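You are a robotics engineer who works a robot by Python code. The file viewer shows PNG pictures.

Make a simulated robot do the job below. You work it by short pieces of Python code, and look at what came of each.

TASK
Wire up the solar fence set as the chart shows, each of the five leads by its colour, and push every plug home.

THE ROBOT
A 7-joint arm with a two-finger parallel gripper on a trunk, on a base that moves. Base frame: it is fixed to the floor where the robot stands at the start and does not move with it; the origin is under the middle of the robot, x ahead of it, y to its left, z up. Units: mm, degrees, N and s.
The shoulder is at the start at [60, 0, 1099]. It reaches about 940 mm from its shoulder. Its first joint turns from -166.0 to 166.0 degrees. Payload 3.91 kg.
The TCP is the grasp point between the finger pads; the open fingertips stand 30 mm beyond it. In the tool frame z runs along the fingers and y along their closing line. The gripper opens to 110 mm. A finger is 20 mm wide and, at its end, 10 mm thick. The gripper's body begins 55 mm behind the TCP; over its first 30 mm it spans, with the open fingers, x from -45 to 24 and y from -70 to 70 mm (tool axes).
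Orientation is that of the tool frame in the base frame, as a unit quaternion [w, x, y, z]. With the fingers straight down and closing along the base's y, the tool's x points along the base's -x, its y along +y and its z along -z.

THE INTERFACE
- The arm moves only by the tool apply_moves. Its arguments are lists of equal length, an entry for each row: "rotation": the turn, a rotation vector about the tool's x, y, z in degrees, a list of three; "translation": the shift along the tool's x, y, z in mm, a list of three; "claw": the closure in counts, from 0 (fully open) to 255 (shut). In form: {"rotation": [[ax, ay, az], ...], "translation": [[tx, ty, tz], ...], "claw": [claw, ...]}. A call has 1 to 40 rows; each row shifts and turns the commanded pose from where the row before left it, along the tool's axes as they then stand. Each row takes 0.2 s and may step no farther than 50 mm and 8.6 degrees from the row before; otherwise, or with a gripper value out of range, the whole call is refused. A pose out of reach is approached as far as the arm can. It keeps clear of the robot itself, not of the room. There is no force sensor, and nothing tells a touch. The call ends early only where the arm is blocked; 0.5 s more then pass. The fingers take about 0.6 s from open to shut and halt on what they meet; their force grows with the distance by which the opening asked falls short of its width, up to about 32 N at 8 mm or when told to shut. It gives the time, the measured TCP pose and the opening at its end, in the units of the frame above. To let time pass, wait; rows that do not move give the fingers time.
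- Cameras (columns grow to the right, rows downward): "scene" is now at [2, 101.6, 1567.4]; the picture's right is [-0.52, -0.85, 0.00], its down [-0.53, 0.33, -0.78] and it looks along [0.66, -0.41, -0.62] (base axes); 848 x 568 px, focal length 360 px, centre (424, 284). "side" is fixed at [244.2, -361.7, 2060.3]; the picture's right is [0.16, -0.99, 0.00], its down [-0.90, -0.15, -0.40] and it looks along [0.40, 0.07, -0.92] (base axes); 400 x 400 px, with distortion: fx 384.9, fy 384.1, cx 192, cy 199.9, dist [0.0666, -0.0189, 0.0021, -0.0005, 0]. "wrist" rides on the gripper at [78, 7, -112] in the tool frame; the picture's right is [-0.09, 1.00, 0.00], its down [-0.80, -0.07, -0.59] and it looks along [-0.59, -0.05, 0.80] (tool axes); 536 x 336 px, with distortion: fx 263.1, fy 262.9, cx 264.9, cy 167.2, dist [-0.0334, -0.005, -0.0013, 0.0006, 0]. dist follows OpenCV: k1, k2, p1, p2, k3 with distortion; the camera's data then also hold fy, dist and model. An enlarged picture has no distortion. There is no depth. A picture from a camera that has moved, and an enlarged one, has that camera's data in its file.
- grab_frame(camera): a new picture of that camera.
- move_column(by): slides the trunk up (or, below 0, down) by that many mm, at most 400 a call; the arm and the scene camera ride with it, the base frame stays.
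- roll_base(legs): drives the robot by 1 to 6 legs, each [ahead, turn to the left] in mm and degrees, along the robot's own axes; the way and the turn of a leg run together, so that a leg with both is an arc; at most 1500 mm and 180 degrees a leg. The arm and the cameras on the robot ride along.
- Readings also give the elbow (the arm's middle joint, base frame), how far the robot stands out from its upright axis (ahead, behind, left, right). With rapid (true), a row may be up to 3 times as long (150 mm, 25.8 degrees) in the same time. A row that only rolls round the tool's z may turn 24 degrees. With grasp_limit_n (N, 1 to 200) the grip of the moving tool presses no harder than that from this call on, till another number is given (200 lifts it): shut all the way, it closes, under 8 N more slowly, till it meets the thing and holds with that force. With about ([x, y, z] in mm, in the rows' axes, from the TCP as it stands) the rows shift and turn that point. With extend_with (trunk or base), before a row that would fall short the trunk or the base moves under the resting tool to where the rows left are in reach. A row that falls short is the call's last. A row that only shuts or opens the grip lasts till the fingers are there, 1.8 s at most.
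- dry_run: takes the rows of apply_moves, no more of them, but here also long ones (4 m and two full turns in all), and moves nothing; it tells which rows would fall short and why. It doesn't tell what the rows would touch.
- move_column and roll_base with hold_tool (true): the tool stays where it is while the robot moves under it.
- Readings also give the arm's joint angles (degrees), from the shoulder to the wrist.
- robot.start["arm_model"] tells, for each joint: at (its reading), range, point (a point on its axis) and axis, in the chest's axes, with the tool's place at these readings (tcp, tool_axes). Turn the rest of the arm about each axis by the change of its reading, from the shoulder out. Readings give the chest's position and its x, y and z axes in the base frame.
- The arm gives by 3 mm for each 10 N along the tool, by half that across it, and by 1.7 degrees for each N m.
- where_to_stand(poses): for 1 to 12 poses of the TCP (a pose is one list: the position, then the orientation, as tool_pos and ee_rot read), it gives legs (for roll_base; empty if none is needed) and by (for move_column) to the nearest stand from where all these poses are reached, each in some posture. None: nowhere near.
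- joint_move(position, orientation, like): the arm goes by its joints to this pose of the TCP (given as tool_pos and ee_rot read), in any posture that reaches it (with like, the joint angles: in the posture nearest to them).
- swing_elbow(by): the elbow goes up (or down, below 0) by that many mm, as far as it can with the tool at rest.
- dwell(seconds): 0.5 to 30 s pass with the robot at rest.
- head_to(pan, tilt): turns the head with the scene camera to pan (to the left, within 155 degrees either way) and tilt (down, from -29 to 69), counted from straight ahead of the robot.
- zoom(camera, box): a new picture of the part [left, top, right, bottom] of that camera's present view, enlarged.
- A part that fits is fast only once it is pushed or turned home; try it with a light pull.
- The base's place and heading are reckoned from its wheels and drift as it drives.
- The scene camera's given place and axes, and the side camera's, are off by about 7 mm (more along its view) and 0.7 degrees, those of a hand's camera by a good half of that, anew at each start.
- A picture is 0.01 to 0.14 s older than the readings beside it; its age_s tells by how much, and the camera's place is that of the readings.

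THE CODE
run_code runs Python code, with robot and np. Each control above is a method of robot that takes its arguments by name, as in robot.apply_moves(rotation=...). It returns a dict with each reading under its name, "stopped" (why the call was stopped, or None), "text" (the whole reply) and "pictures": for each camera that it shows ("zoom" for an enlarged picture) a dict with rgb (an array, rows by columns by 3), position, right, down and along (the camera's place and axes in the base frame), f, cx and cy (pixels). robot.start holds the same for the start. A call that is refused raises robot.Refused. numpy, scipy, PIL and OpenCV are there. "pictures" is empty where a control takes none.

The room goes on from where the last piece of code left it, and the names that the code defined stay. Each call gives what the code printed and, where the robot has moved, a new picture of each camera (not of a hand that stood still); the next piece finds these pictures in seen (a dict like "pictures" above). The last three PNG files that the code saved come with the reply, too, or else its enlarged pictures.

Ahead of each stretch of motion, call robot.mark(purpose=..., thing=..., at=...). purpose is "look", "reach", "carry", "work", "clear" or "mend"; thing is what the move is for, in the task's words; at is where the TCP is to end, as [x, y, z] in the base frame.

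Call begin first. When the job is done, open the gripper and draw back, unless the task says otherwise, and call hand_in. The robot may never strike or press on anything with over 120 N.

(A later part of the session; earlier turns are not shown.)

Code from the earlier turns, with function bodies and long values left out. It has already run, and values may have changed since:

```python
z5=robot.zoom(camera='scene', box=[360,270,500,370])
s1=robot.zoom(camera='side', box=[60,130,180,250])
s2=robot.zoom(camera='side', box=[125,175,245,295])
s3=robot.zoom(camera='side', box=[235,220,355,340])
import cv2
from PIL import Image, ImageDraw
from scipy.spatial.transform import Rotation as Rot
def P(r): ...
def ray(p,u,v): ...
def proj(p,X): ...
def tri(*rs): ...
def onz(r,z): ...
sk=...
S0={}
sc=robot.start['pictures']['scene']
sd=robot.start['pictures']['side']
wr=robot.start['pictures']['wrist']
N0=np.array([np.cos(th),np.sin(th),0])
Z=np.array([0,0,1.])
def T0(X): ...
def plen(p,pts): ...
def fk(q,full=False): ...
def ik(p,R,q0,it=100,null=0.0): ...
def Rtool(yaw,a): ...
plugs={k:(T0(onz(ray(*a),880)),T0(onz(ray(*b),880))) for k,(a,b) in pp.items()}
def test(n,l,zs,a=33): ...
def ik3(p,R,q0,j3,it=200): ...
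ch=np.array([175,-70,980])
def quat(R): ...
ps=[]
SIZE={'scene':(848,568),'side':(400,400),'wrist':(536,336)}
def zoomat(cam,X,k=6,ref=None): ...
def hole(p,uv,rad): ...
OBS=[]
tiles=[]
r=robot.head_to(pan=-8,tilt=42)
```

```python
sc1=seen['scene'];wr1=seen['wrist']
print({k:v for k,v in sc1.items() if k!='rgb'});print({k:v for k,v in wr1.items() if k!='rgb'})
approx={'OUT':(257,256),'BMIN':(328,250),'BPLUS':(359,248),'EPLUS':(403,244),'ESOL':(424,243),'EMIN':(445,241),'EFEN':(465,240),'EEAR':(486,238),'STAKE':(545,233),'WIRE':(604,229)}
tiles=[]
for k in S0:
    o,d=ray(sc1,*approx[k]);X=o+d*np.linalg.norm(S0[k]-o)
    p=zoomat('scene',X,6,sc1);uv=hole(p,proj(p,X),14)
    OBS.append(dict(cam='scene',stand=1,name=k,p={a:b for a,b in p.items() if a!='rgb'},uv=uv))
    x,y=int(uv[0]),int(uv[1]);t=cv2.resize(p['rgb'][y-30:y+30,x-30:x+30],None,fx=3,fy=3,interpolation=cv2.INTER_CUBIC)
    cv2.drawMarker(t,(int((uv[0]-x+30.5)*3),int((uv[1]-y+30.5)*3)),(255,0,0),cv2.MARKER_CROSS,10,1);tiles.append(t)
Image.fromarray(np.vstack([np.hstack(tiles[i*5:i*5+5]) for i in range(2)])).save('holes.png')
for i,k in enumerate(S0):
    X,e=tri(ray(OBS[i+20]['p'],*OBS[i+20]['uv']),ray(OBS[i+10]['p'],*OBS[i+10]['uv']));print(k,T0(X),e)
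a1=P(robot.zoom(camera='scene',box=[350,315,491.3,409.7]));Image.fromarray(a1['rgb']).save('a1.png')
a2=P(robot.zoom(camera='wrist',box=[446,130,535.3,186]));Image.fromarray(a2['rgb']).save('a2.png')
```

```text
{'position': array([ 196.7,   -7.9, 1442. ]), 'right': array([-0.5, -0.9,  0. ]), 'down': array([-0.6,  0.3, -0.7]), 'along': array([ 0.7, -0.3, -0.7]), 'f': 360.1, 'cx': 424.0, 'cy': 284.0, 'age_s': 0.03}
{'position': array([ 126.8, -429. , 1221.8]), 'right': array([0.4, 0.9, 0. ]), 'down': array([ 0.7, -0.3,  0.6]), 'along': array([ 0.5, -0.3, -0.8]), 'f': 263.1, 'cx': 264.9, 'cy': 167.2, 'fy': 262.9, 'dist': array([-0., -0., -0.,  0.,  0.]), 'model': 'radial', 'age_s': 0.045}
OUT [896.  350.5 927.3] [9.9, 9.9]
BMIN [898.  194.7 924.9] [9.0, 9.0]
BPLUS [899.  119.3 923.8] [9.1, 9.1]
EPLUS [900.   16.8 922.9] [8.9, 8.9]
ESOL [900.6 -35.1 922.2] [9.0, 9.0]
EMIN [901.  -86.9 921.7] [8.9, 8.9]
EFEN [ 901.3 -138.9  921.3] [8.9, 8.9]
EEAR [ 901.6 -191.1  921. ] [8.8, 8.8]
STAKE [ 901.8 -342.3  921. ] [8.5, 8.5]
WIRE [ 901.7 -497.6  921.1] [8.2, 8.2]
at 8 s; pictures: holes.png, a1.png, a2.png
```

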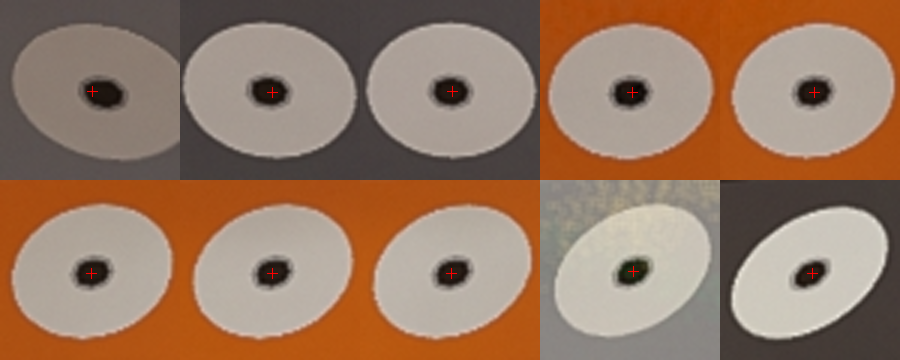

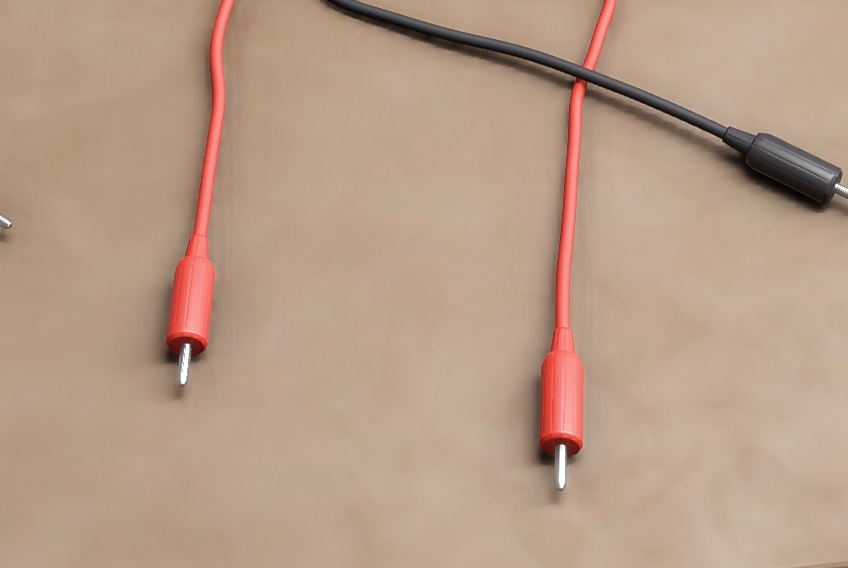

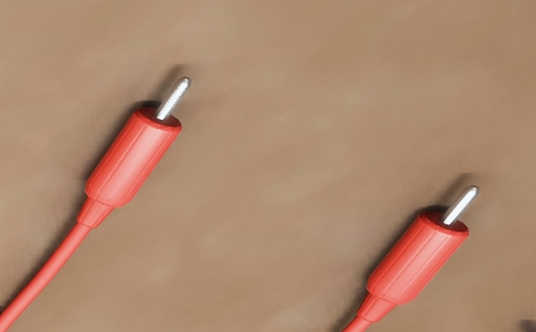

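```python
np.set_printoptions(precision=2, suppress=True, linewidth=170)
def Rq(q): return Rot.from_quat([q[1],q[2],q[3],q[0]]).as_matrix()
last=r
def toolpose(r): return np.array(r['tool_pos'],float),Rq(r['ee_rot'])
tp,tR=toolpose(last)
f1=P(robot.zoom(camera='wrist',box=[80,115,214,199]));f2=P(robot.zoom(camera='wrist',box=[325,100,459,184]))
ims=[]
for p,sy in((f1,-1),(f2,1)):
    im=cv2.resize(p['rgb'],None,fx=2,fy=2,interpolation=cv2.INTER_CUBIC)
    for x in(-10,10):
        for y in(55,65):
            for z in (30,0):
                u,v=proj(p,tp+tR@np.array([x,sy*y,z]));cv2.circle(im,(int(2*u+.5),int(2*v+.5)),3,(255,0,0) if y==55 else (0,255,0),1)
    ims.append(im)
Image.fromarray(np.vstack(ims)).save('f.png')
a3=P(robot.zoom(camera='wrist',box=[446,255,535.3,311]));Image.fromarray(a3['rgb']).save('a3.png')
print(last['tool_pos'],last['ee_rot'],wr1['position'],wr1['right'].tolist(),wr1['down'].tolist(),wr1['along'].tolist())
```

```text
[196.9, -462.0, 1110.7] [0.001, 0.172, 0.985, -0.001] [ 126.8 -429.  1221.8] [0.4243, 0.9055, 0.0007] [0.7278, -0.3415, 0.5947] [0.5388, -0.2519, -0.8039]
at 8 s; pictures: f.png, a3.png
```

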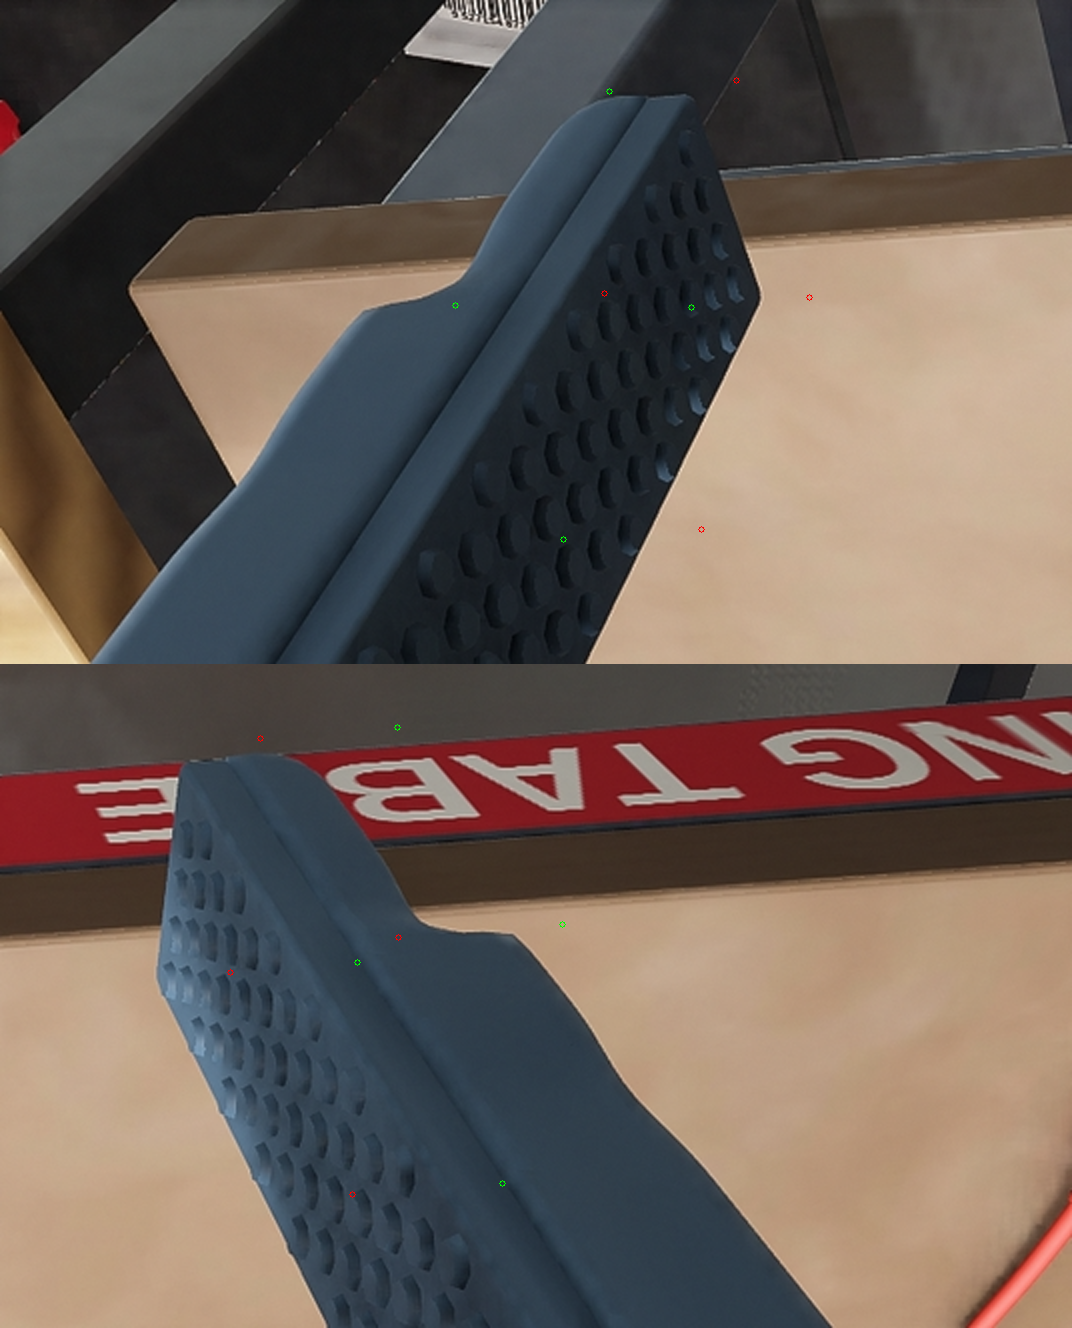

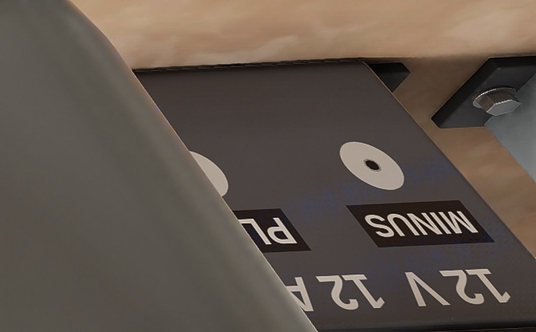

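```python
from scipy.optimize import least_squares
def strip(p): return {a:b for a,b in p.items() if a!='rgb'}
def disc(p,uv,rad):
    # centre of the light disc round uv (rad = rough disc radius, px)
    im=cv2.GaussianBlur(p['rgb'].astype(np.float32),(0,0),0.8);g=im.min(2)
    H,W=g.shape;yy,xx=np.mgrid[:H,:W];rr=np.hypot(xx-uv[0],yy-uv[1])
    hi=np.percentile(g[rr<0.6*rad],70);lo=np.median(g[(rr>1.15*rad)&(rr<1.4*rad)])
    m=((g>(hi+lo)/2)&(rr<1.5*rad)).astype(np.uint8)
    cs,_=cv2.findContours(m,cv2.RETR_EXTERNAL,cv2.CHAIN_APPROX_NONE);c=max(cs,key=cv2.contourArea)
    e=cv2.fitEllipse(c);return np.array(e[0]),e
for o in OBS[20:30]:
    X=ray(o['p'],*o['uv']);X=X[0]+X[1]*800
    p=zoomat('scene',X,6,sc1);uv,e=disc(p,proj(p,X),30)
    print(o['name'],uv-proj(p,X),np.array(e[1]));o['p']=strip(p);o['uv']=uv
def add(cam,name,p,uv,stand=1,s=1.0,view=None): OBS.append(dict(cam=cam,stand=stand,name=name,p=strip(P(p)),uv=np.array(uv,float),s=s))
add('wrist','BMIN',a3,(372,165.5))
add('wrist','r2t',a2,(185.5,81),s=2);add('wrist','r1t',a2,(474,189),s=2)
add('scene','r2t',a1,(561,486),s=2);add('scene','r1t',a1,(183.5,381),s=2)
add('scene','r2t',z5,(417,519),0,2);add('scene','r1t',z5,(153,466),0,2)
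add('side','r2t',s2,(99,355),0,1.5);add('side','r1t',s2,(31,254),0,1.5)
FING=[(f1,(692/2,95/2),(1,-1)),(f1,(762/2,297/2),(-1,-1)),(f2,(180/2,98/2),(1,1)),(f2,(157/2,316/2),(-1,1))]
def camRp(p): 
    R=np.array([p['right'],p['down'],p['along']],float).T;u,s,vt=np.linalg.svd(R);return u@vt,np.array(p['position'],float)
CT=[]
def logct(r,p):
    tp,tR=toolpose(r);R,c=camRp(p);CT.append(np.r_[tR.T@(c-tp),np.degrees(Rot.from_matrix(tR.T@R).as_rotvec())])
logct(robot.start,wr);logct(last,wr1);print(np.array(CT))
SK=list(S0)
def corr(p,d):
    R,c=camRp(p);q=dict(p);R2=R@Rot.from_rotvec(np.radians(d[3:])).as_matrix()
    q['position']=c+R@d[:3];q['right'],q['down'],q['along']=R2.T;return q
def bundle(verbose=True):
    names=sorted({o['name'] for o in OBS}-set(SK))
    views=sorted({tuple(o['p']['position']) for o in OBS if o['cam']=='wrist'})
    ct=np.mean(CT,0);Rct=Rot.from_rotvec(np.radians(ct[3:])).as_matrix()
    def unpack(x):
        M=dict(wrist=x[0:6],scene=x[6:12],side=x[12:18],odo=x[18:21],th=x[21],n=x[22],z=x[23],l=x[24:34],zp=x[34],fw=x[35],fz=x[36])
        t=np.radians(M['th']);M['N']=np.array([np.cos(t),np.sin(t),0]);M['L']=np.array([-np.sin(t),np.cos(t),0])
        M['X']={k:M['N']*M['n']+M['L']*M['l'][i]+Z*M['z'] for i,k in enumerate(SK)}
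        for i,k in enumerate(names): M['X'][k]=np.r_[x[37+2*i:39+2*i],M['zp']]
        j=37+2*len(names);M['V']={v:x[j+6*i:j+6*i+6] for i,v in enumerate(views)}
        return M
    def res(x,show=False):
        M=unpack(x);r=[]
        Ro=Rot.from_rotvec([0,0,np.radians(M['odo'][2])]).as_matrix()
        for o in OBS:
            X=M['X'][o['name']];d=M[o['cam']]
            if o['stand']==0 and o['cam']=='scene': X=Ro@X+np.r_[M['odo'][:2],0]
            if o['cam']=='wrist': d=d+M['V'][tuple(o['p']['position'])]
            e=(proj(corr(o['p'],d),X)-o['uv'])/o.get('s',0.7);r+=list(e)
            if show and np.abs(e).max()>2: print('  ',o['cam'],o['stand'],o['name'],e)
        for p,uv,(sx,sy) in FING:
            q=dict(p);q['position']=ct[:3];q['right'],q['down'],q['along']=Rct.T
            e=(proj(corr(q,M['wrist']),[sx*M['fw'],sy*55,M['fz']])-uv)/1.5;r+=list(e)
            if show: print('   finger',e)
        r+=list(M['wrist']/[3,3,3,.35,.35,.35])+list(M['scene']/[5,5,8,.5,.5,.5])+list(M['side']/[10,10,12,.8,.8,.8])+list(M['odo']/[8,8,1])+[(M['fw']-10)/1,(M['fz']-30)/0.7]
        for v in M['V'].values(): r+=list(v/[.3,.3,.3,.05,.05,.05])
        return np.array(r)
    x0=np.r_[np.zeros(21),-20.9,894,930,[T0(S0[k])[1] for k in SK],880,10,30]
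    for k in names:
        o=[o for o in OBS if o['name']==k][0];x0=np.r_[x0,onz(ray(o['p'],*o['uv']),880)[:2]]
    x0=np.r_[x0,np.zeros(6*len(views))]
    s=least_squares(res,x0,x_scale='jac');M=unpack(s.x);sg=np.sqrt(np.diag(np.linalg.inv(s.jac.T@s.jac)))
    if verbose:
        res(s.x,True);print('cost',s.cost,len(s.fun))
        for k in('wrist','scene','side','odo','th','n','z','l','zp','fw','fz'):print(k,M[k])
        print('sigma wrist',sg[:6],'th n z',sg[21:24],'l',sg[28],'zp',sg[34])
    return M
M=bundle()
```

```text
OUT [4.04 0.25] [42.57 61.52]
BMIN [-0.78 -0.55] [43.67 57.11]
BPLUS [-0.47 -0.45] [43.83 55.46]
EPLUS [-0.69 -0.29] [43.71 53.89]
ESOL [-0.23 -0.29] [43.19 53.69]
EMIN [ 0.21 -0.43] [42.6  53.54]
EFEN [ 0.26 -0.47] [41.83 53.58]
EEAR [ 0.14 -0.51] [40.91 54.01]
STAKE [-0.45 -0.27] [37.87 54.85]
WIRE [-1.04  0.05] [35.2  56.53]
[[  78.7     8.2  -111.7   -27.51  -30.14   91.49]
 [  76.88    7.11 -111.29  -27.56  -30.04   91.8 ]]
   finger [-0.19  0.02]
   finger [0.25 0.37]
   finger [ 0.19 -0.03]
   finger [-0.17 -0.43]
cost 6.411752811108218 115
wrist [ 3.03 -0.93 -2.94 -0.39  0.44  0.05]
scene [ 1.61  5.64  8.75 -0.4   0.06 -0.17]
side [-4.51 -3.94  9.48  0.07 -0.25 -0.3 ]
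odo [-1.71 -1.61 -0.62]
th -20.714275461494918
n 900.9725407773245
z 911.2583709549549
l [ 355.44  198.71  122.85   20.    -31.91  -83.76 -135.7  -187.62 -338.32 -492.94]
zp 864.3821941716652
fw 9.593357293286704
fz 29.95110155079894
sigma wrist [0.85 0.87 0.65 0.27 0.26 0.12] th n z [0.28 5.2  3.81] l 5.443937920124388 zp 3.9529864835444566
at 8 s; pictures: 068_zoom.png, 069_zoom.png, 070_zoom.png
```

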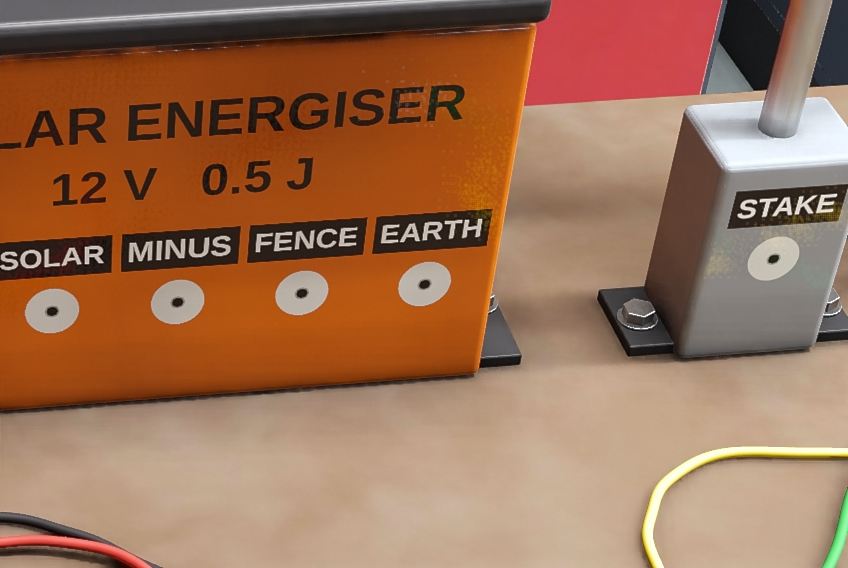

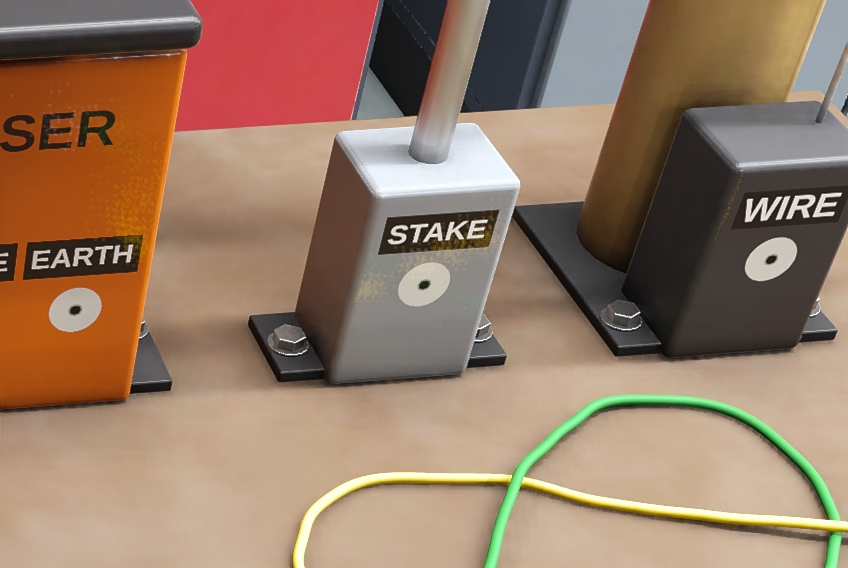

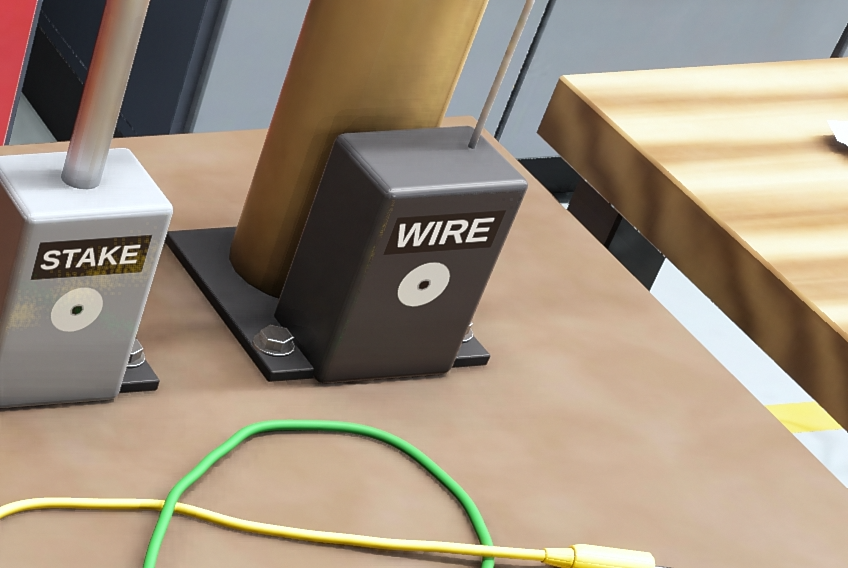

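```python
from scipy.optimize import minimize
def C(p,cam): return corr(P(p),M[cam])
def projN(p,X):
    d=np.asarray(X,float)-p['position'];z=d@p['along']
    return np.stack([p['cx']+p['f']*(d@p['right'])/z,p['cy']+p['f']*(d@p['down'])/z],-1)
DIM=dict(R=7.0,Lb=30.,Lp=16.,ch=1.0,rr=4.0,Lr=12.,rc=3.0,cr=2.0)
ANG=np.linspace(0,2*np.pi,40,endpoint=False)
def ring(F,d,s,r):
    a=np.cross(d,[0,0,1.]);a/=np.linalg.norm(a);b=np.cross(d,a)
    return F+d*s+r*(np.outer(np.cos(ANG),a)+np.outer(np.sin(ANG),b))
def parts(F,d,D=None):
    D=D or DIM;R=D['R']
    body=np.vstack([ring(F,d,0,R-D['ch']),ring(F,d,-D['ch'],R),ring(F,d,-D['Lb']+D['cr'],R),ring(F,d,-D['Lb'],R-D['cr'])])
    rel=np.vstack([ring(F,d,-D['Lb'],D['rr']),ring(F,d,-D['Lb']-D['Lr'],D['rc'])])
    pin=np.vstack([ring(F,d,0,2),ring(F,d,D['Lp']-2,2),ring(F,d,D['Lp']-.6,1.4),ring(F,d,D['Lp'],.3)])
    return body,rel,pin
def hull(p,X): return cv2.convexHull(projN(p,X).astype(np.float32))[:,0]
def cmask(rgb,col):
    f=rgb.astype(np.float32);r,g,b=f[...,0],f[...,1],f[...,2];s=r+g+b+10
    if col=='r': v=((r-g)/s-0.12)/0.08
    if col=='b': v=((b-r)/s+0.06)/0.18
    if col=='g': v=((g-r)/s+0.03)/0.16
    if col=='y': v=((g-b)/s-0.08)/0.08
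    if col=='k': v=((b-r)/s+0.10)/0.09
    return np.clip(v,0,1)
def render(p,polys,shape,off=(0,0)):
    im=np.zeros((shape[0]*2,shape[1]*2),np.uint8)
    for X in polys: cv2.fillConvexPoly(im,np.round(((hull(p,X)-off)*2+.5)*16).astype(np.int32),255,cv2.LINE_8,4)
    return cv2.resize(im,(shape[1],shape[0]),interpolation=cv2.INTER_AREA).astype(np.float32)/255
def overlay(p,plugs_,k=2,pts=(),crop=None,D=None):
    im=cv2.resize(p['rgb'],None,fx=k,fy=k,interpolation=cv2.INTER_CUBIC)
    for F,d in plugs_:
        for X in parts(F,d,D): cv2.polylines(im,[np.round(((hull(p,X)+.5)*k-.5)*16).astype(np.int32)],True,(0,255,255),1,cv2.LINE_AA,4)
    for X in pts:
        u,v=(projN(p,X)+.5)*k-.5;cv2.drawMarker(im,(int(round(u)),int(round(v))),(255,0,255),cv2.MARKER_CROSS,9,1)
    if crop is not None:
        u,v=(projN(p,crop[0])*k).astype(int);h=crop[1];im=np.pad(im,((h,h),(h,h),(0,0)))[v:v+2*h,u:u+2*h]
    return im
def dirv(yaw,pit=0): y,t=np.radians([yaw,pit]);return np.array([np.cos(y)*np.cos(t),np.sin(y)*np.cos(t),np.sin(t)])
def cost1(p,m,F,d,D,box):
    x0,y0,x1,y1=box;b,rl,pn=parts(F,d,D);sh=(y1-y0,x1-x0)
    A=render(p,[b,rl],sh,(x0,y0));w=1-render(p,[pn],sh,(x0,y0))
    return float((w*(A-m[y0:y1,x0:x1])**2).sum())
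def boxof(p,F,d,pad=25):
    uv=projN(p,np.vstack(parts(F,d)));H,W=p['rgb'].shape[:2]
    return (max(int(uv[:,0].min()-pad),0),max(int(uv[:,1].min()-pad),0),min(int(uv[:,0].max()+pad),W),min(int(uv[:,1].max()+pad),H))
def nm(f,x0,st,it=600):
    x0=np.array(x0,float);return minimize(f,x0,method='Nelder-Mead',options=dict(initial_simplex=np.vstack([x0,x0+np.diag(st)]),maxfev=it,xatol=.02,fatol=.2)).x
pa=[C(a1,'scene'),C(a2,'wrist')];ms=[cmask(p['rgb'],'r') for p in pa]
d=dirv(169-20.7);F=M['X']['r2t']-d*15;bx=[boxof(p,F,d) for p in pa]
def f(x):
    D=dict(DIM,R=x[3],Lb=x[4],rr=x[5],cr=x[6]);return sum(cost1(p,m,np.r_[x[:2],x[7]],dirv(x[2]),D,b) for p,m,b in zip(pa,ms,bx))
x=nm(f,[F[0],F[1],148,7,30,4,2,M['zp']],[1,1,2,.5,1,.5,.5,1],1500);x=nm(f,x,[1,1,2,.5,1,.5,.5,1],1500);print(x)
F=np.r_[x[:2],x[7]];d=dirv(x[2]);print((M['X']['r2t']-F)@d)
D=dict(DIM,R=x[3],Lb=x[4],rr=x[5],cr=x[6])
Image.fromarray(np.hstack([overlay(p,[(F,d)],3,crop=(F-d*12,330),D=D) for p in pa])).save('ov.png')
```

```text
[ 486.73 -204.54  149.32    6.47   33.35    3.46    4.51  863.56]
13.00081355368227
at 8 s; pictures: ov.png
```

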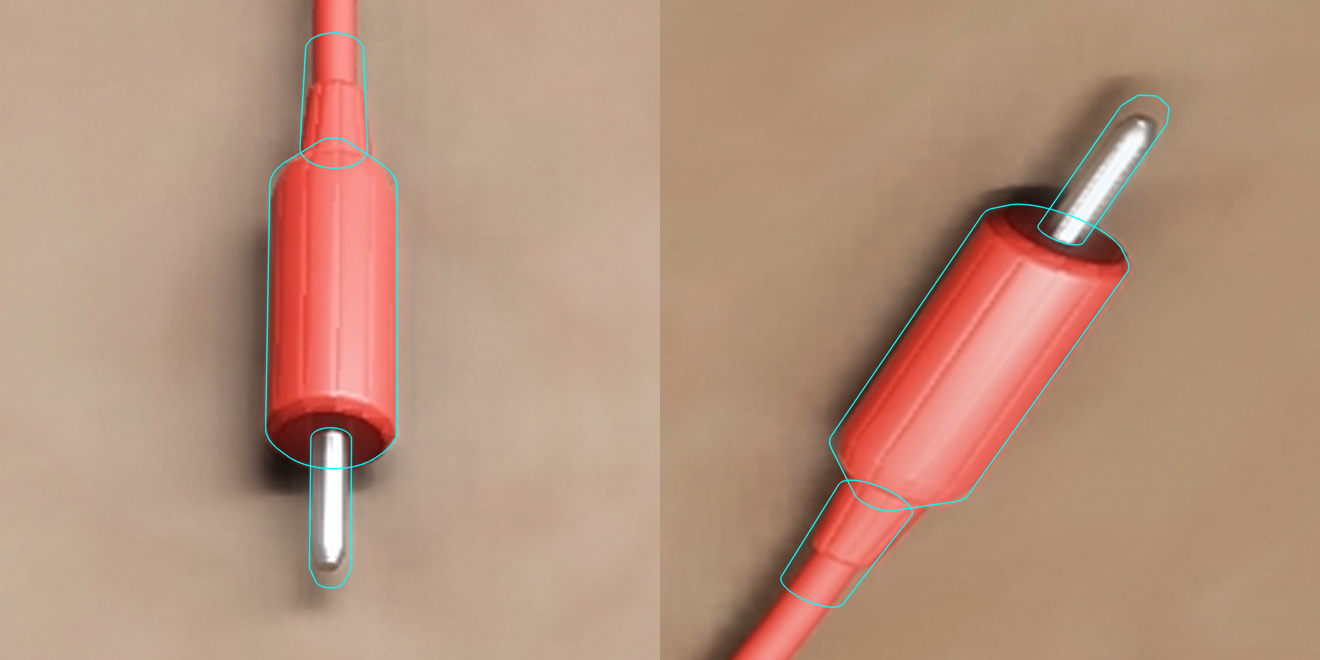

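```python
DIM.update(R=6.25,Lb=32.,Lp=14.,ch=0.8,rr=3.8,Lr=9.,rc=2.6,cr=2.2)
def parts(F,d,D=None):
    D=D or DIM;R=D['R']
    body=np.vstack([ring(F,d,0,R-D['ch']),ring(F,d,-D['ch'],R),ring(F,d,-D['Lb']+D['cr'],R),ring(F,d,-D['Lb'],R-D['cr'])])
    rel=np.vstack([ring(F,d,-D['Lb'],D['rr']),ring(F,d,-D['Lb']-D['Lr'],D['rc'])])
    pin=np.vstack([ring(F,d,0,1.5),ring(F,d,D['Lp']-2,1.5),ring(F,d,D['Lp'],.7)])
    return body,rel,pin
def TF(X): return np.array([X@M['N'],X@M['L'],X[2]])
def FT(n,l,z): return M['N']*n+M['L']*l+Z*z
def fitplug(p,col,F,yaw,z=None):
    z=M['zp'] if z is None else z
    m=cmask(p['rgb'],col);x=[F[0],F[1],yaw]
    for st in([3,3,5],[.7,.7,1.5]):
        b=boxof(p,np.r_[x[:2],z],dirv(x[2]),40)
        x=nm(lambda x:cost1(p,m,np.r_[x[:2],z],dirv(x[2]),DIM,b),x,st,250)
    return np.r_[x[:2],z],float(x[2])
def sceneplug(col,tipuv,rearuv,ref,cam='scene'):
    pc=C(ref,cam);A=onz(ray(pc,*tipuv),M['zp']);B=onz(ray(pc,*rearuv),M['zp']);d=A-B;yaw=np.degrees(np.arctan2(d[1],d[0]))
    F=(A+B)/2+dirv(yaw)*9
    p=C(zoomat(cam,F-dirv(yaw)*12,6,pc),cam);F,yaw=fitplug(p,col,F,yaw)
    return F,yaw,p
PL={};ims=[]
for k,t,b in[('b2',(352,353),(337,342)),('b1',(311,390),(294,377)),('k2',(514,316),(494,308)),('k1',(495,349),(474,340)),('r1',(380,378),(382,358)),('r2',(443,396),(444,374))]:
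    F,yaw,p=sceneplug(k[0],t,b,sc1);PL[k]=(F,yaw);print(k,TF(F),round(yaw-M['th'],1));ims.append(overlay(p,[(F,dirv(yaw))],2,crop=(F-dirv(yaw)*12,170)))
Image.fromarray(np.vstack([np.hstack(ims[:3]),np.hstack(ims[3:])])).save('ov.png')

from scipy.spatial.transform import Slerp
from scipy.interpolate import CubicSpline, PchipInterpolator
CMD=dict(p=toolpose(last)[0],R=toolpose(last)[1],claw=0,yaw=-19.8,a=0.)
def claw_for(w): return int(round(255*(1-w/110.)))
def torows(poses,claws,p=None,R=None):
    p=CMD['p'] if p is None else p;R=CMD['R'] if R is None else R;ro=[];tr=[]
    for p2,R2 in poses:
        tr.append([round(float(v),3) for v in R.T@(p2-p)]);ro.append([round(float(v),4) for v in np.degrees(Rot.from_matrix(R.T@R2).as_rotvec())]);p,R=p2,R2
    return dict(rotation=ro,translation=tr,claw=[int(c) for c in claws])
def path(wps,vmax=42,wmax=7.8,nmin=2,ease=True):
    # wps: list of (p,yaw,a); flowing path from the commanded pose through them
    W=np.array([np.r_[CMD['p'],CMD['yaw'],CMD['a']]]+[np.r_[p,y,a] for p,y,a in wps])
    seg=np.maximum(np.linalg.norm(np.diff(W[:,:3],axis=0),axis=1)/vmax,np.linalg.norm(np.diff(W[:,3:],axis=0),axis=1)/wmax)+1e-3
    s=np.r_[0,np.cumsum(seg)];f=PchipInterpolator(s,W) if len(W)>2 else (lambda t:W[0]+np.outer(t/s[-1],W[1]-W[0]))
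    t=np.linspace(0,s[-1],600);Y=f(t);dY=np.diff(Y,axis=0)
    c=np.r_[0,np.cumsum(np.maximum(np.linalg.norm(dY[:,:3],axis=1)/vmax,np.linalg.norm(dY[:,3:],axis=1)/wmax)+1e-9)]
    n=max(nmin,int(np.ceil(c[-1])))
    while True:
        w=np.ones(n)
        if ease and n>=3: w[0]=.55;w[-1]=.4
        if ease and n>=6: w[0]=.4;w[1]=.8;w[-2]=.65;w[-1]=.3
        if c[-1]/w.sum()<=1.0:break
        n+=1
    Y=f(np.interp(np.cumsum(w)/w.sum()*c[-1],c,t));Y[-1]=W[-1]
    return Y
def rows_of(Y,claw=None):
    n=len(Y);cl=np.full(n,CMD['claw']) if claw is None else (np.round(np.linspace(CMD['claw'],claw,n+1)[1:]) if np.isscalar(claw) else np.array(claw))
    return torows([(y[:3],Rtool(y[3],y[4])) for y in Y],cl)
def run(Y,claw=None,**kw):
    global last
    rw=rows_of(Y,claw);r=robot.apply_moves(**rw,**kw);last=r
    CMD.update(p=Y[-1][:3].copy(),R=Rtool(*Y[-1][3:]),yaw=float(Y[-1][3]),a=float(Y[-1][4]),claw=rw['claw'][-1])
    tp,tR=toolpose(r)
    print('t',r['time'],'stopped',r['stopped'],'| off(n,l,z)',TF(tp-CMD['p']),'rot',np.degrees(Rot.from_matrix(tR@CMD['R'].T).as_rotvec()),'| w',r['grip_width'],'| q',r['joint angles'],'chest z',r['chest position'][2])
    if r['stopped']: print(r['text'])
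    return r
TILT=33.
def grasp_tcp(F,yaw,a=TILT,gap=0.7,back=4.5):
    # lowest fingertip corner 'gap' over the table, front fingertip corner 'back' behind the plug's face
    s,c=np.sin(np.radians(a)),np.cos(np.radians(a));fw=9.6
    p=F-dirv(yaw)*(fw*c+30*s+back);p[2]=F[2]-DIM['R']+gap+fw*s+30*c;return p
F,yaw=PL['b2'];g=grasp_tcp(F,yaw);print(g,yaw)
hov=g+Z*55-dirv(yaw)*15
Y=path([((CMD['p']+hov)/2+Z*25+M['N']*40,(CMD['yaw']+yaw)/2,TILT*.55),(hov,yaw,TILT)]);print(len(Y))
d=robot.dry_run(**rows_of(Y,claw_for(44)));print(d['text'],d.keys())
```

```text
b2 [637.5  154.04 864.38] -132.0
b1 [563.6  221.64 864.38] -132.1
k2 [ 692.46 -186.11  864.38] -127.1
k1 [ 611.9  -123.92  864.38] -130.9
r1 [575.67  89.38 864.38] 172.2
r2 [526.97 -18.9  864.38] 169.7
[676.45 -68.16 889.22] -152.7065133269042
20
every row is in reach dict_keys(['stopped', 'text', 'every row is in reach', 'pictures'])
at 8 s; pictures: scene, wrist, side, ov.png
```

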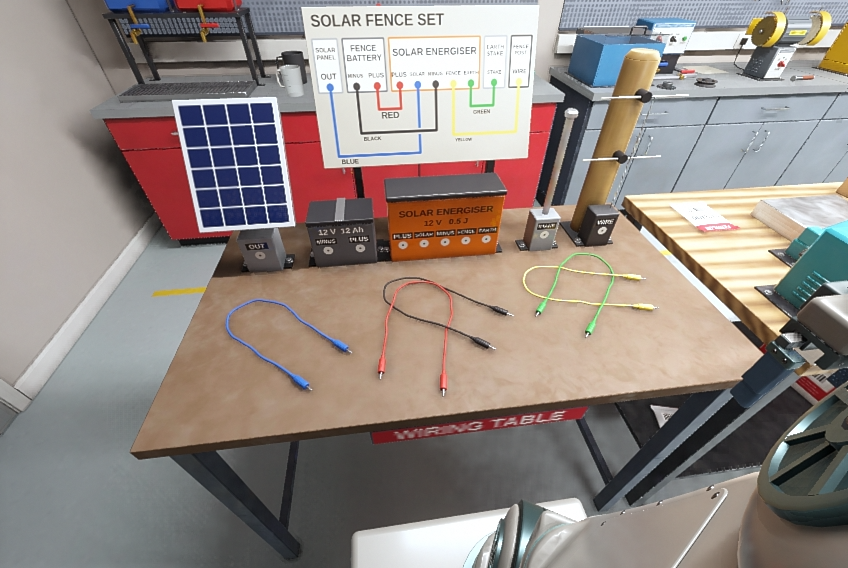

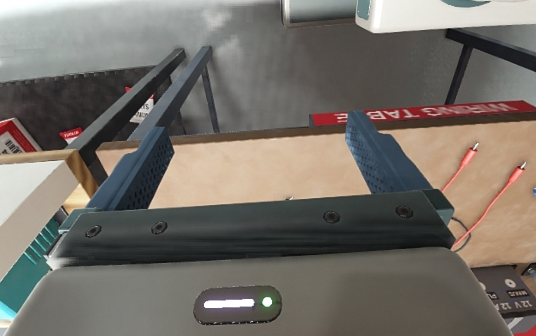

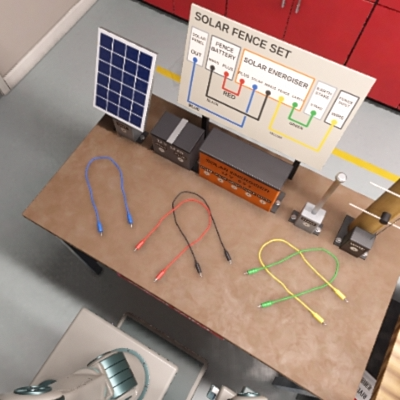

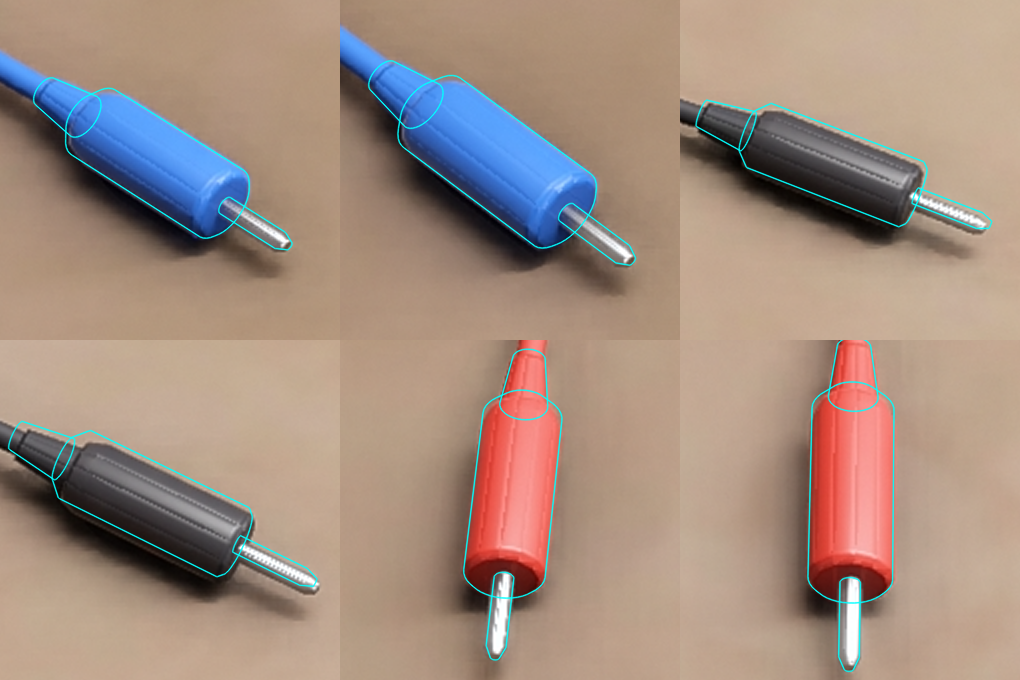

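```python
def addplug(cam,name,p,F,yaw,s=1.5):
    # p is a corrected picture; keep the raw camera data with the pixel of the barrel's middle
    add(cam,name,p['raw'],projN(p,F-dirv(yaw)*16),s=s)
def C(p,cam):
    p=P(p);q=corr(p,M[cam]);q['raw']=strip(p);return q
for k,t,b in[('b2',(352,353),(337,342)),('b1',(311,390),(294,377)),('k2',(514,316),(494,308)),('k1',(495,349),(474,340)),('r1',(380,378),(382,358)),('r2',(443,396),(444,374)),
             ('g1',(535,318),(544,304)),('g2',(586,338),(593,322)),('y2',(645,277),(626,276)),('y1',(658,307),(637,306))]:
    F,yaw,p=sceneplug(k[0],t,b,sc1);PL[k]=(F,yaw);addplug('scene',k+'c',p,F,yaw);print(k,TF(F),round(yaw-M['th'],1))
robot.mark(purpose='reach',thing='blue lead, first plug',at=[float(v) for v in g])
r=run(Y,claw_for(44))
```

```text
b2 [637.5  154.08 864.38] -132.1
b1 [563.6  221.65 864.38] -132.1
k2 [ 693.02 -185.24  864.38] -127.9
k1 [ 611.84 -123.79  864.38] -131.6
r1 [575.58  89.42 864.38] 172.1
r2 [526.95 -18.95 864.38] 169.8
g1 [ 686.1  -252.94  864.38] 138.4
g2 [ 618.36 -332.94  864.38] 136.7
y2 [ 761.85 -531.14  864.38] -106.5
y1 [ 665.8  -501.69  864.38] -104.5
t 12.6 stopped None | off(n,l,z) [ 4.19 -0.58 -1.32] rot [ 0.07  0.01 -0.17] | w 43.9 | q [-25.8, 42.8, 12.5, 74.1, -13.6, 96.9, 172.8] chest z 980.0
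at 13 s; pictures: scene, wrist, side, 086_zoom.png, 087_zoom.png, 088_zoom.png
```

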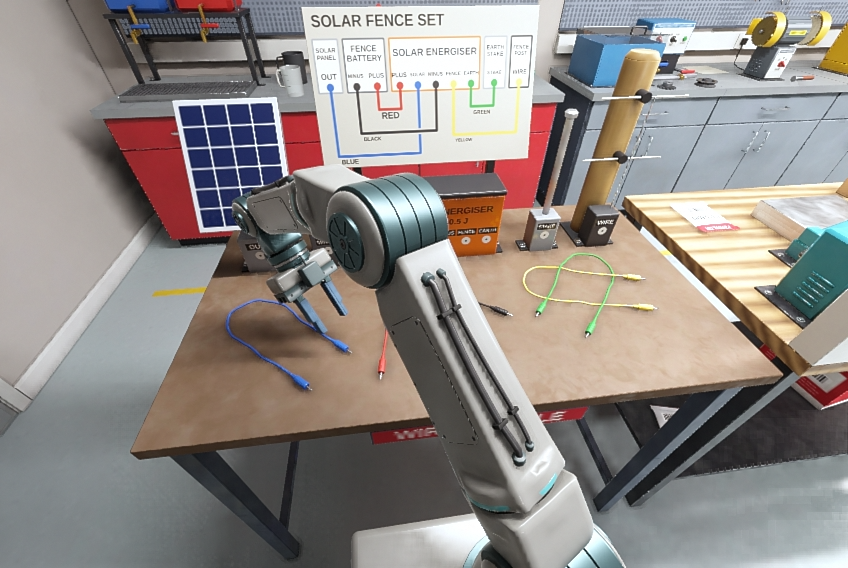

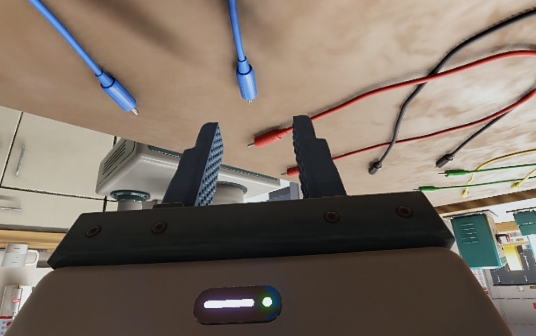

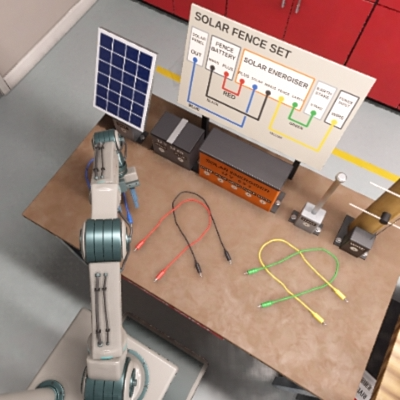

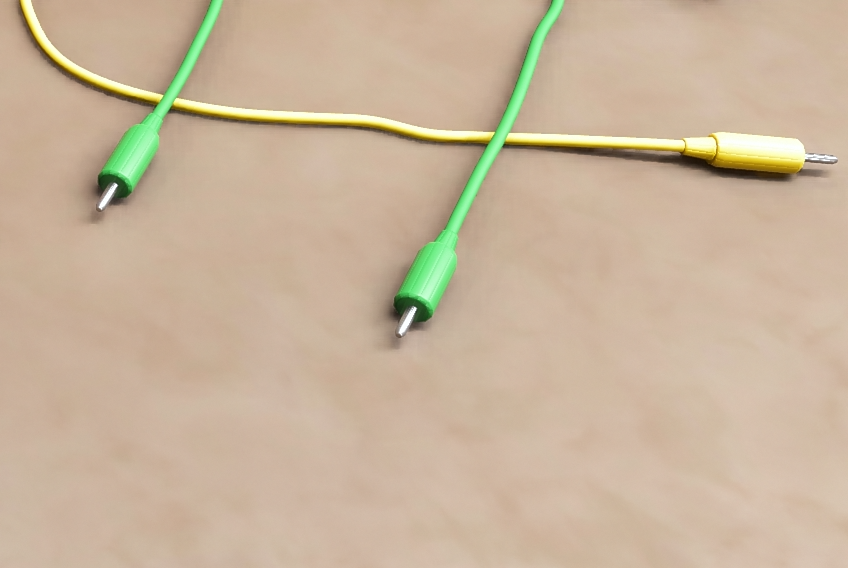

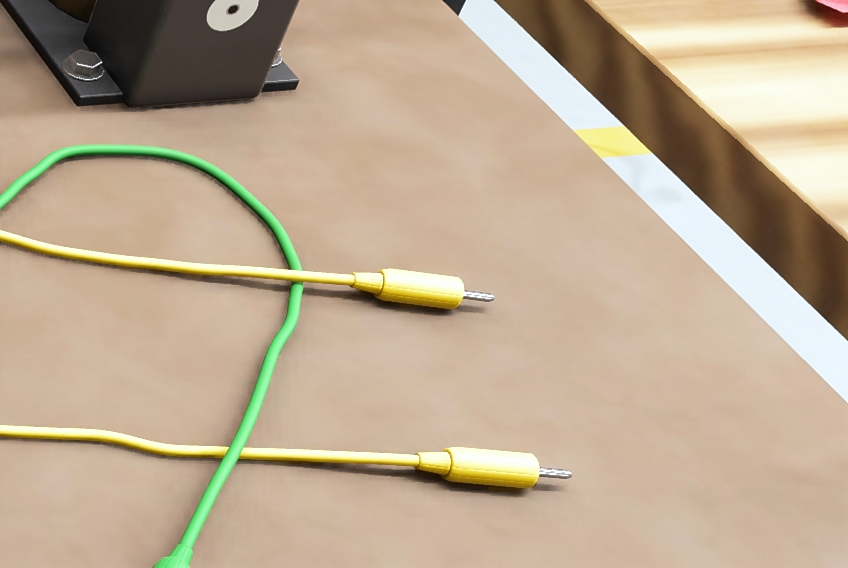

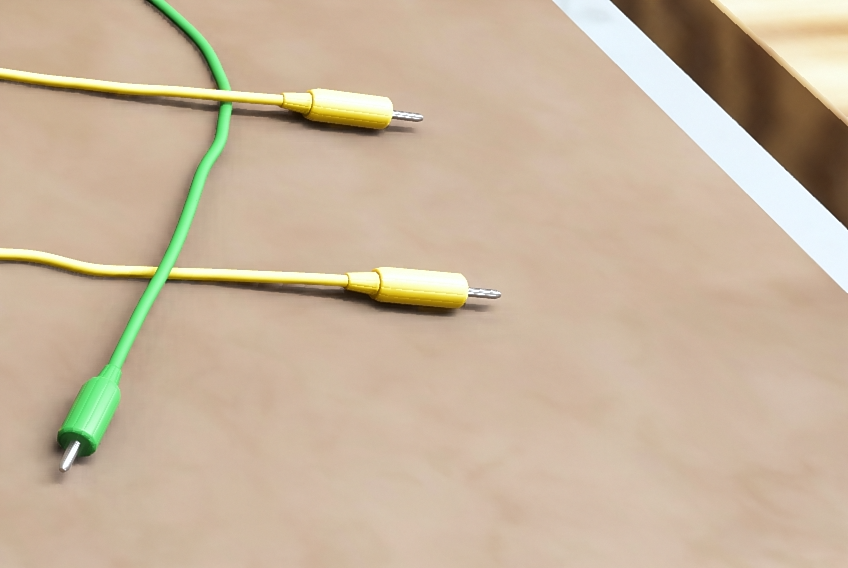

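```python
w2=seen['wrist'];sc2=seen['scene'];logct(last,w2);print(np.array(CT))
wc=C(w2,'wrist');ims=[];WP={}
for k in ['b2','b1','r1','k2','k1','g2']:
    F,yaw=PL[k];p=C(zoomat('wrist',F-dirv(yaw)*14,6,wc),'wrist');F2,y2=fitplug(p,k[0],F,yaw);WP[k]=(p,F2,y2)
    print(k,TF(F2-F),round(y2-yaw,1));ims.append(overlay(p,[(F2,dirv(y2))],1))
Image.fromarray(np.vstack([np.hstack(ims[i:i+2]) for i in(0,2,4)])).save('ov.png')
h1=P(robot.zoom(camera='scene',box=[210,185,451,346]));Image.fromarray(h1['rgb']).save('h1.png')
h2=P(robot.zoom(camera='side',box=[65,125,165,225]));Image.fromarray(cv2.resize(h2['rgb'],None,fx=2,fy=2,interpolation=cv2.INTER_CUBIC)).save('h2.png')
```

```text
[[  78.7     8.2  -111.7   -27.51  -30.14   91.49]
 [  76.88    7.11 -111.29  -27.56  -30.04   91.8 ]
 [  77.17    6.48 -110.03  -27.57  -30.33   91.52]]
b2 [-6.2   1.24  0.  ] 0.5
b1 [-8.16  0.47  0.  ] -0.1
r1 [-7.14  0.41  0.  ] -1.0
k2 [-6.29 -9.37  0.  ] -16.1
k1 [-13.8 -18.3   0. ] 5.2
g2 [-4.88 -5.52  0.  ] -8.1
at 13 s; pictures: ov.png, h1.png, h2.png
```

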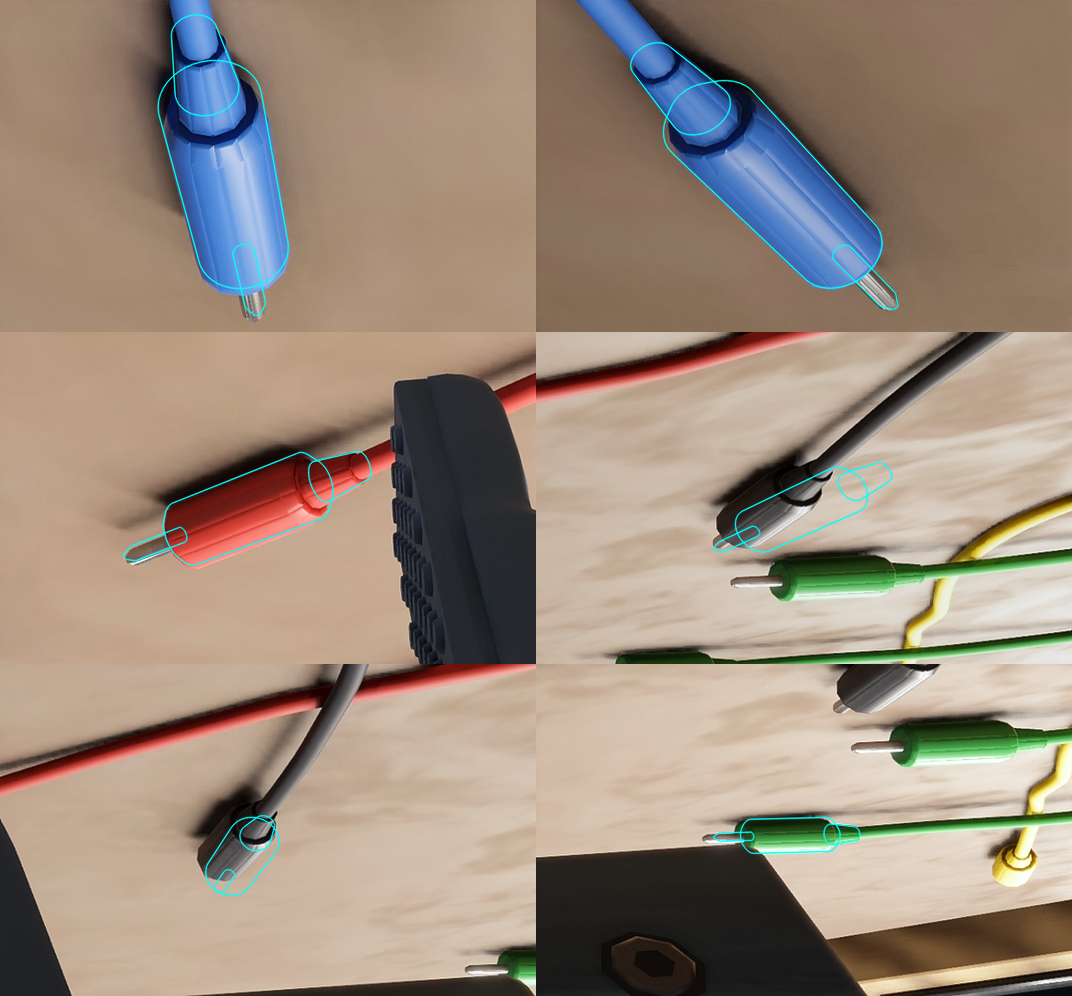

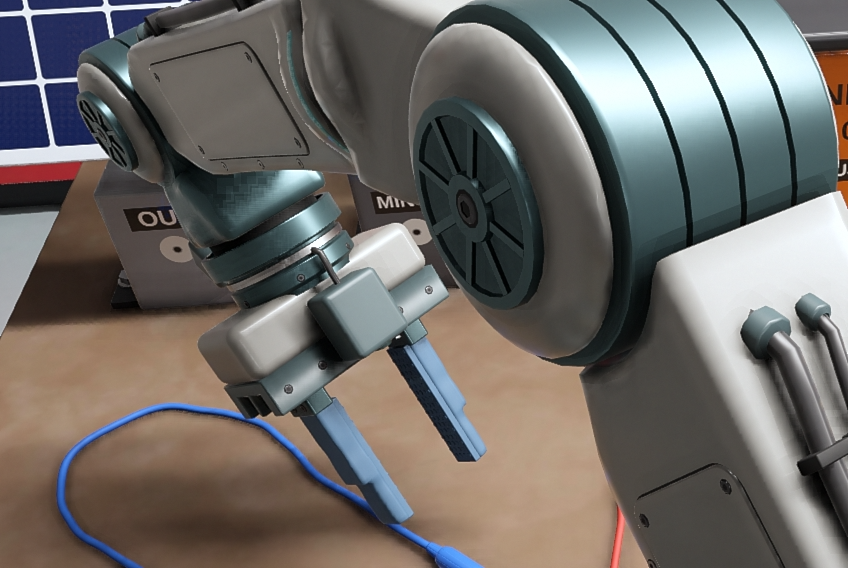

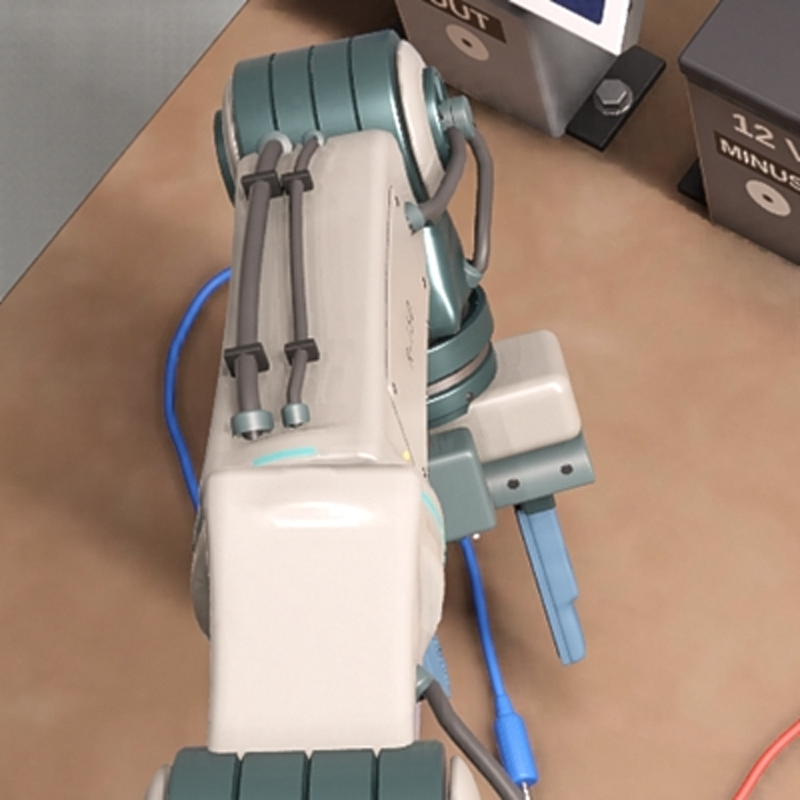

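```python
for o in OBS:
    if o['name'][-1]=='c':
        k=o['name'][:2];F,yaw=PL[k];o['uv']=projN(C(o['p'],'scene'),F+dirv(yaw)*14);o['name']=k+'t'
OBS[:]=[o for o in OBS if not(o['name'] in('r1t','r2t') and o['cam']=='scene' and o['stand']==1 and o.get('s')==2)]
for o in OBS:
    if o['cam']=='wrist' and o['name']=='r2t':o['uv']=np.array([187,78.5])
    if o['cam']=='wrist' and o['name']=='r1t':o['uv']=np.array([476,186.5])
for k,t,uv in[('b2','b2',(254,317.5)),('b1','b1',(359,306)),('r1','r1',(127,226)),('g1','k2',(196,249)),('g2','g2',(167,175)),('k2','k2',(180,214))]:
    add('wrist',k+'t',WP[t][0]['raw'],uv,s=2)
for k,p,uv in[('b1',s1,(138,351)),('b2',s1,(238,323)),('k1',s2,(254,339)),('k2',s2,(354,298)),('g1',s3,(30,182)),('g2',s3,(75,291)),('y2',s3,(372,270)),('y1',s3,(302,347))]:
    add('side',k+'t',p,uv,0,1.5)
M=bundle()
for k in PL:
    yaw=PL[k][1];PL[k]=(M['X'][k+'t']-14*dirv(yaw),yaw);print(k,TF(PL[k][0]))
```

```text
finger [-0.03 -0.39]
   finger [0.06 0.17]
   finger [0.1  0.44]
   finger [-0.48 -0.07]
cost 21.590352982301912 165
wrist [ 2.51 -0.27 -3.58 -0.14  0.76  0.03]
scene [ 1.88  7.7   7.48 -0.39 -0.13 -0.4 ]
side [-7.14 -5.64 10.29 -0.06 -0.32 -0.57]
odo [-1.69 -1.31 -0.58]
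th -20.379116576113756
n 897.279192222176
z 911.9545829989191
l [ 352.6   196.33  120.68   18.07  -33.72  -85.47 -137.31 -189.14 -339.63 -494.1 ]
zp 865.9386781091983
fw 9.591617641754112
fz 29.92894346638732
sigma wrist [0.31 0.55 0.64 0.13 0.08 0.09] th n z [0.14 1.07 1.25] l 2.084551241700433 zp 0.7992531446264067
b2 [633.61 151.9  865.94]
b1 [560.25 218.91 865.94]
k2 [ 688.36 -186.07  865.94]
k1 [ 608.09 -124.9   865.94]
r1 [572.6   87.49 865.94]
r2 [524.26 -20.7  865.94]
g1 [ 682.24 -253.67  865.94]
g2 [ 614.69 -333.54  865.94]
y2 [ 758.31 -531.67  865.94]
y1 [ 662.87 -502.47  865.94]
at 13 s; pictures: none, as the robot has not moved
```

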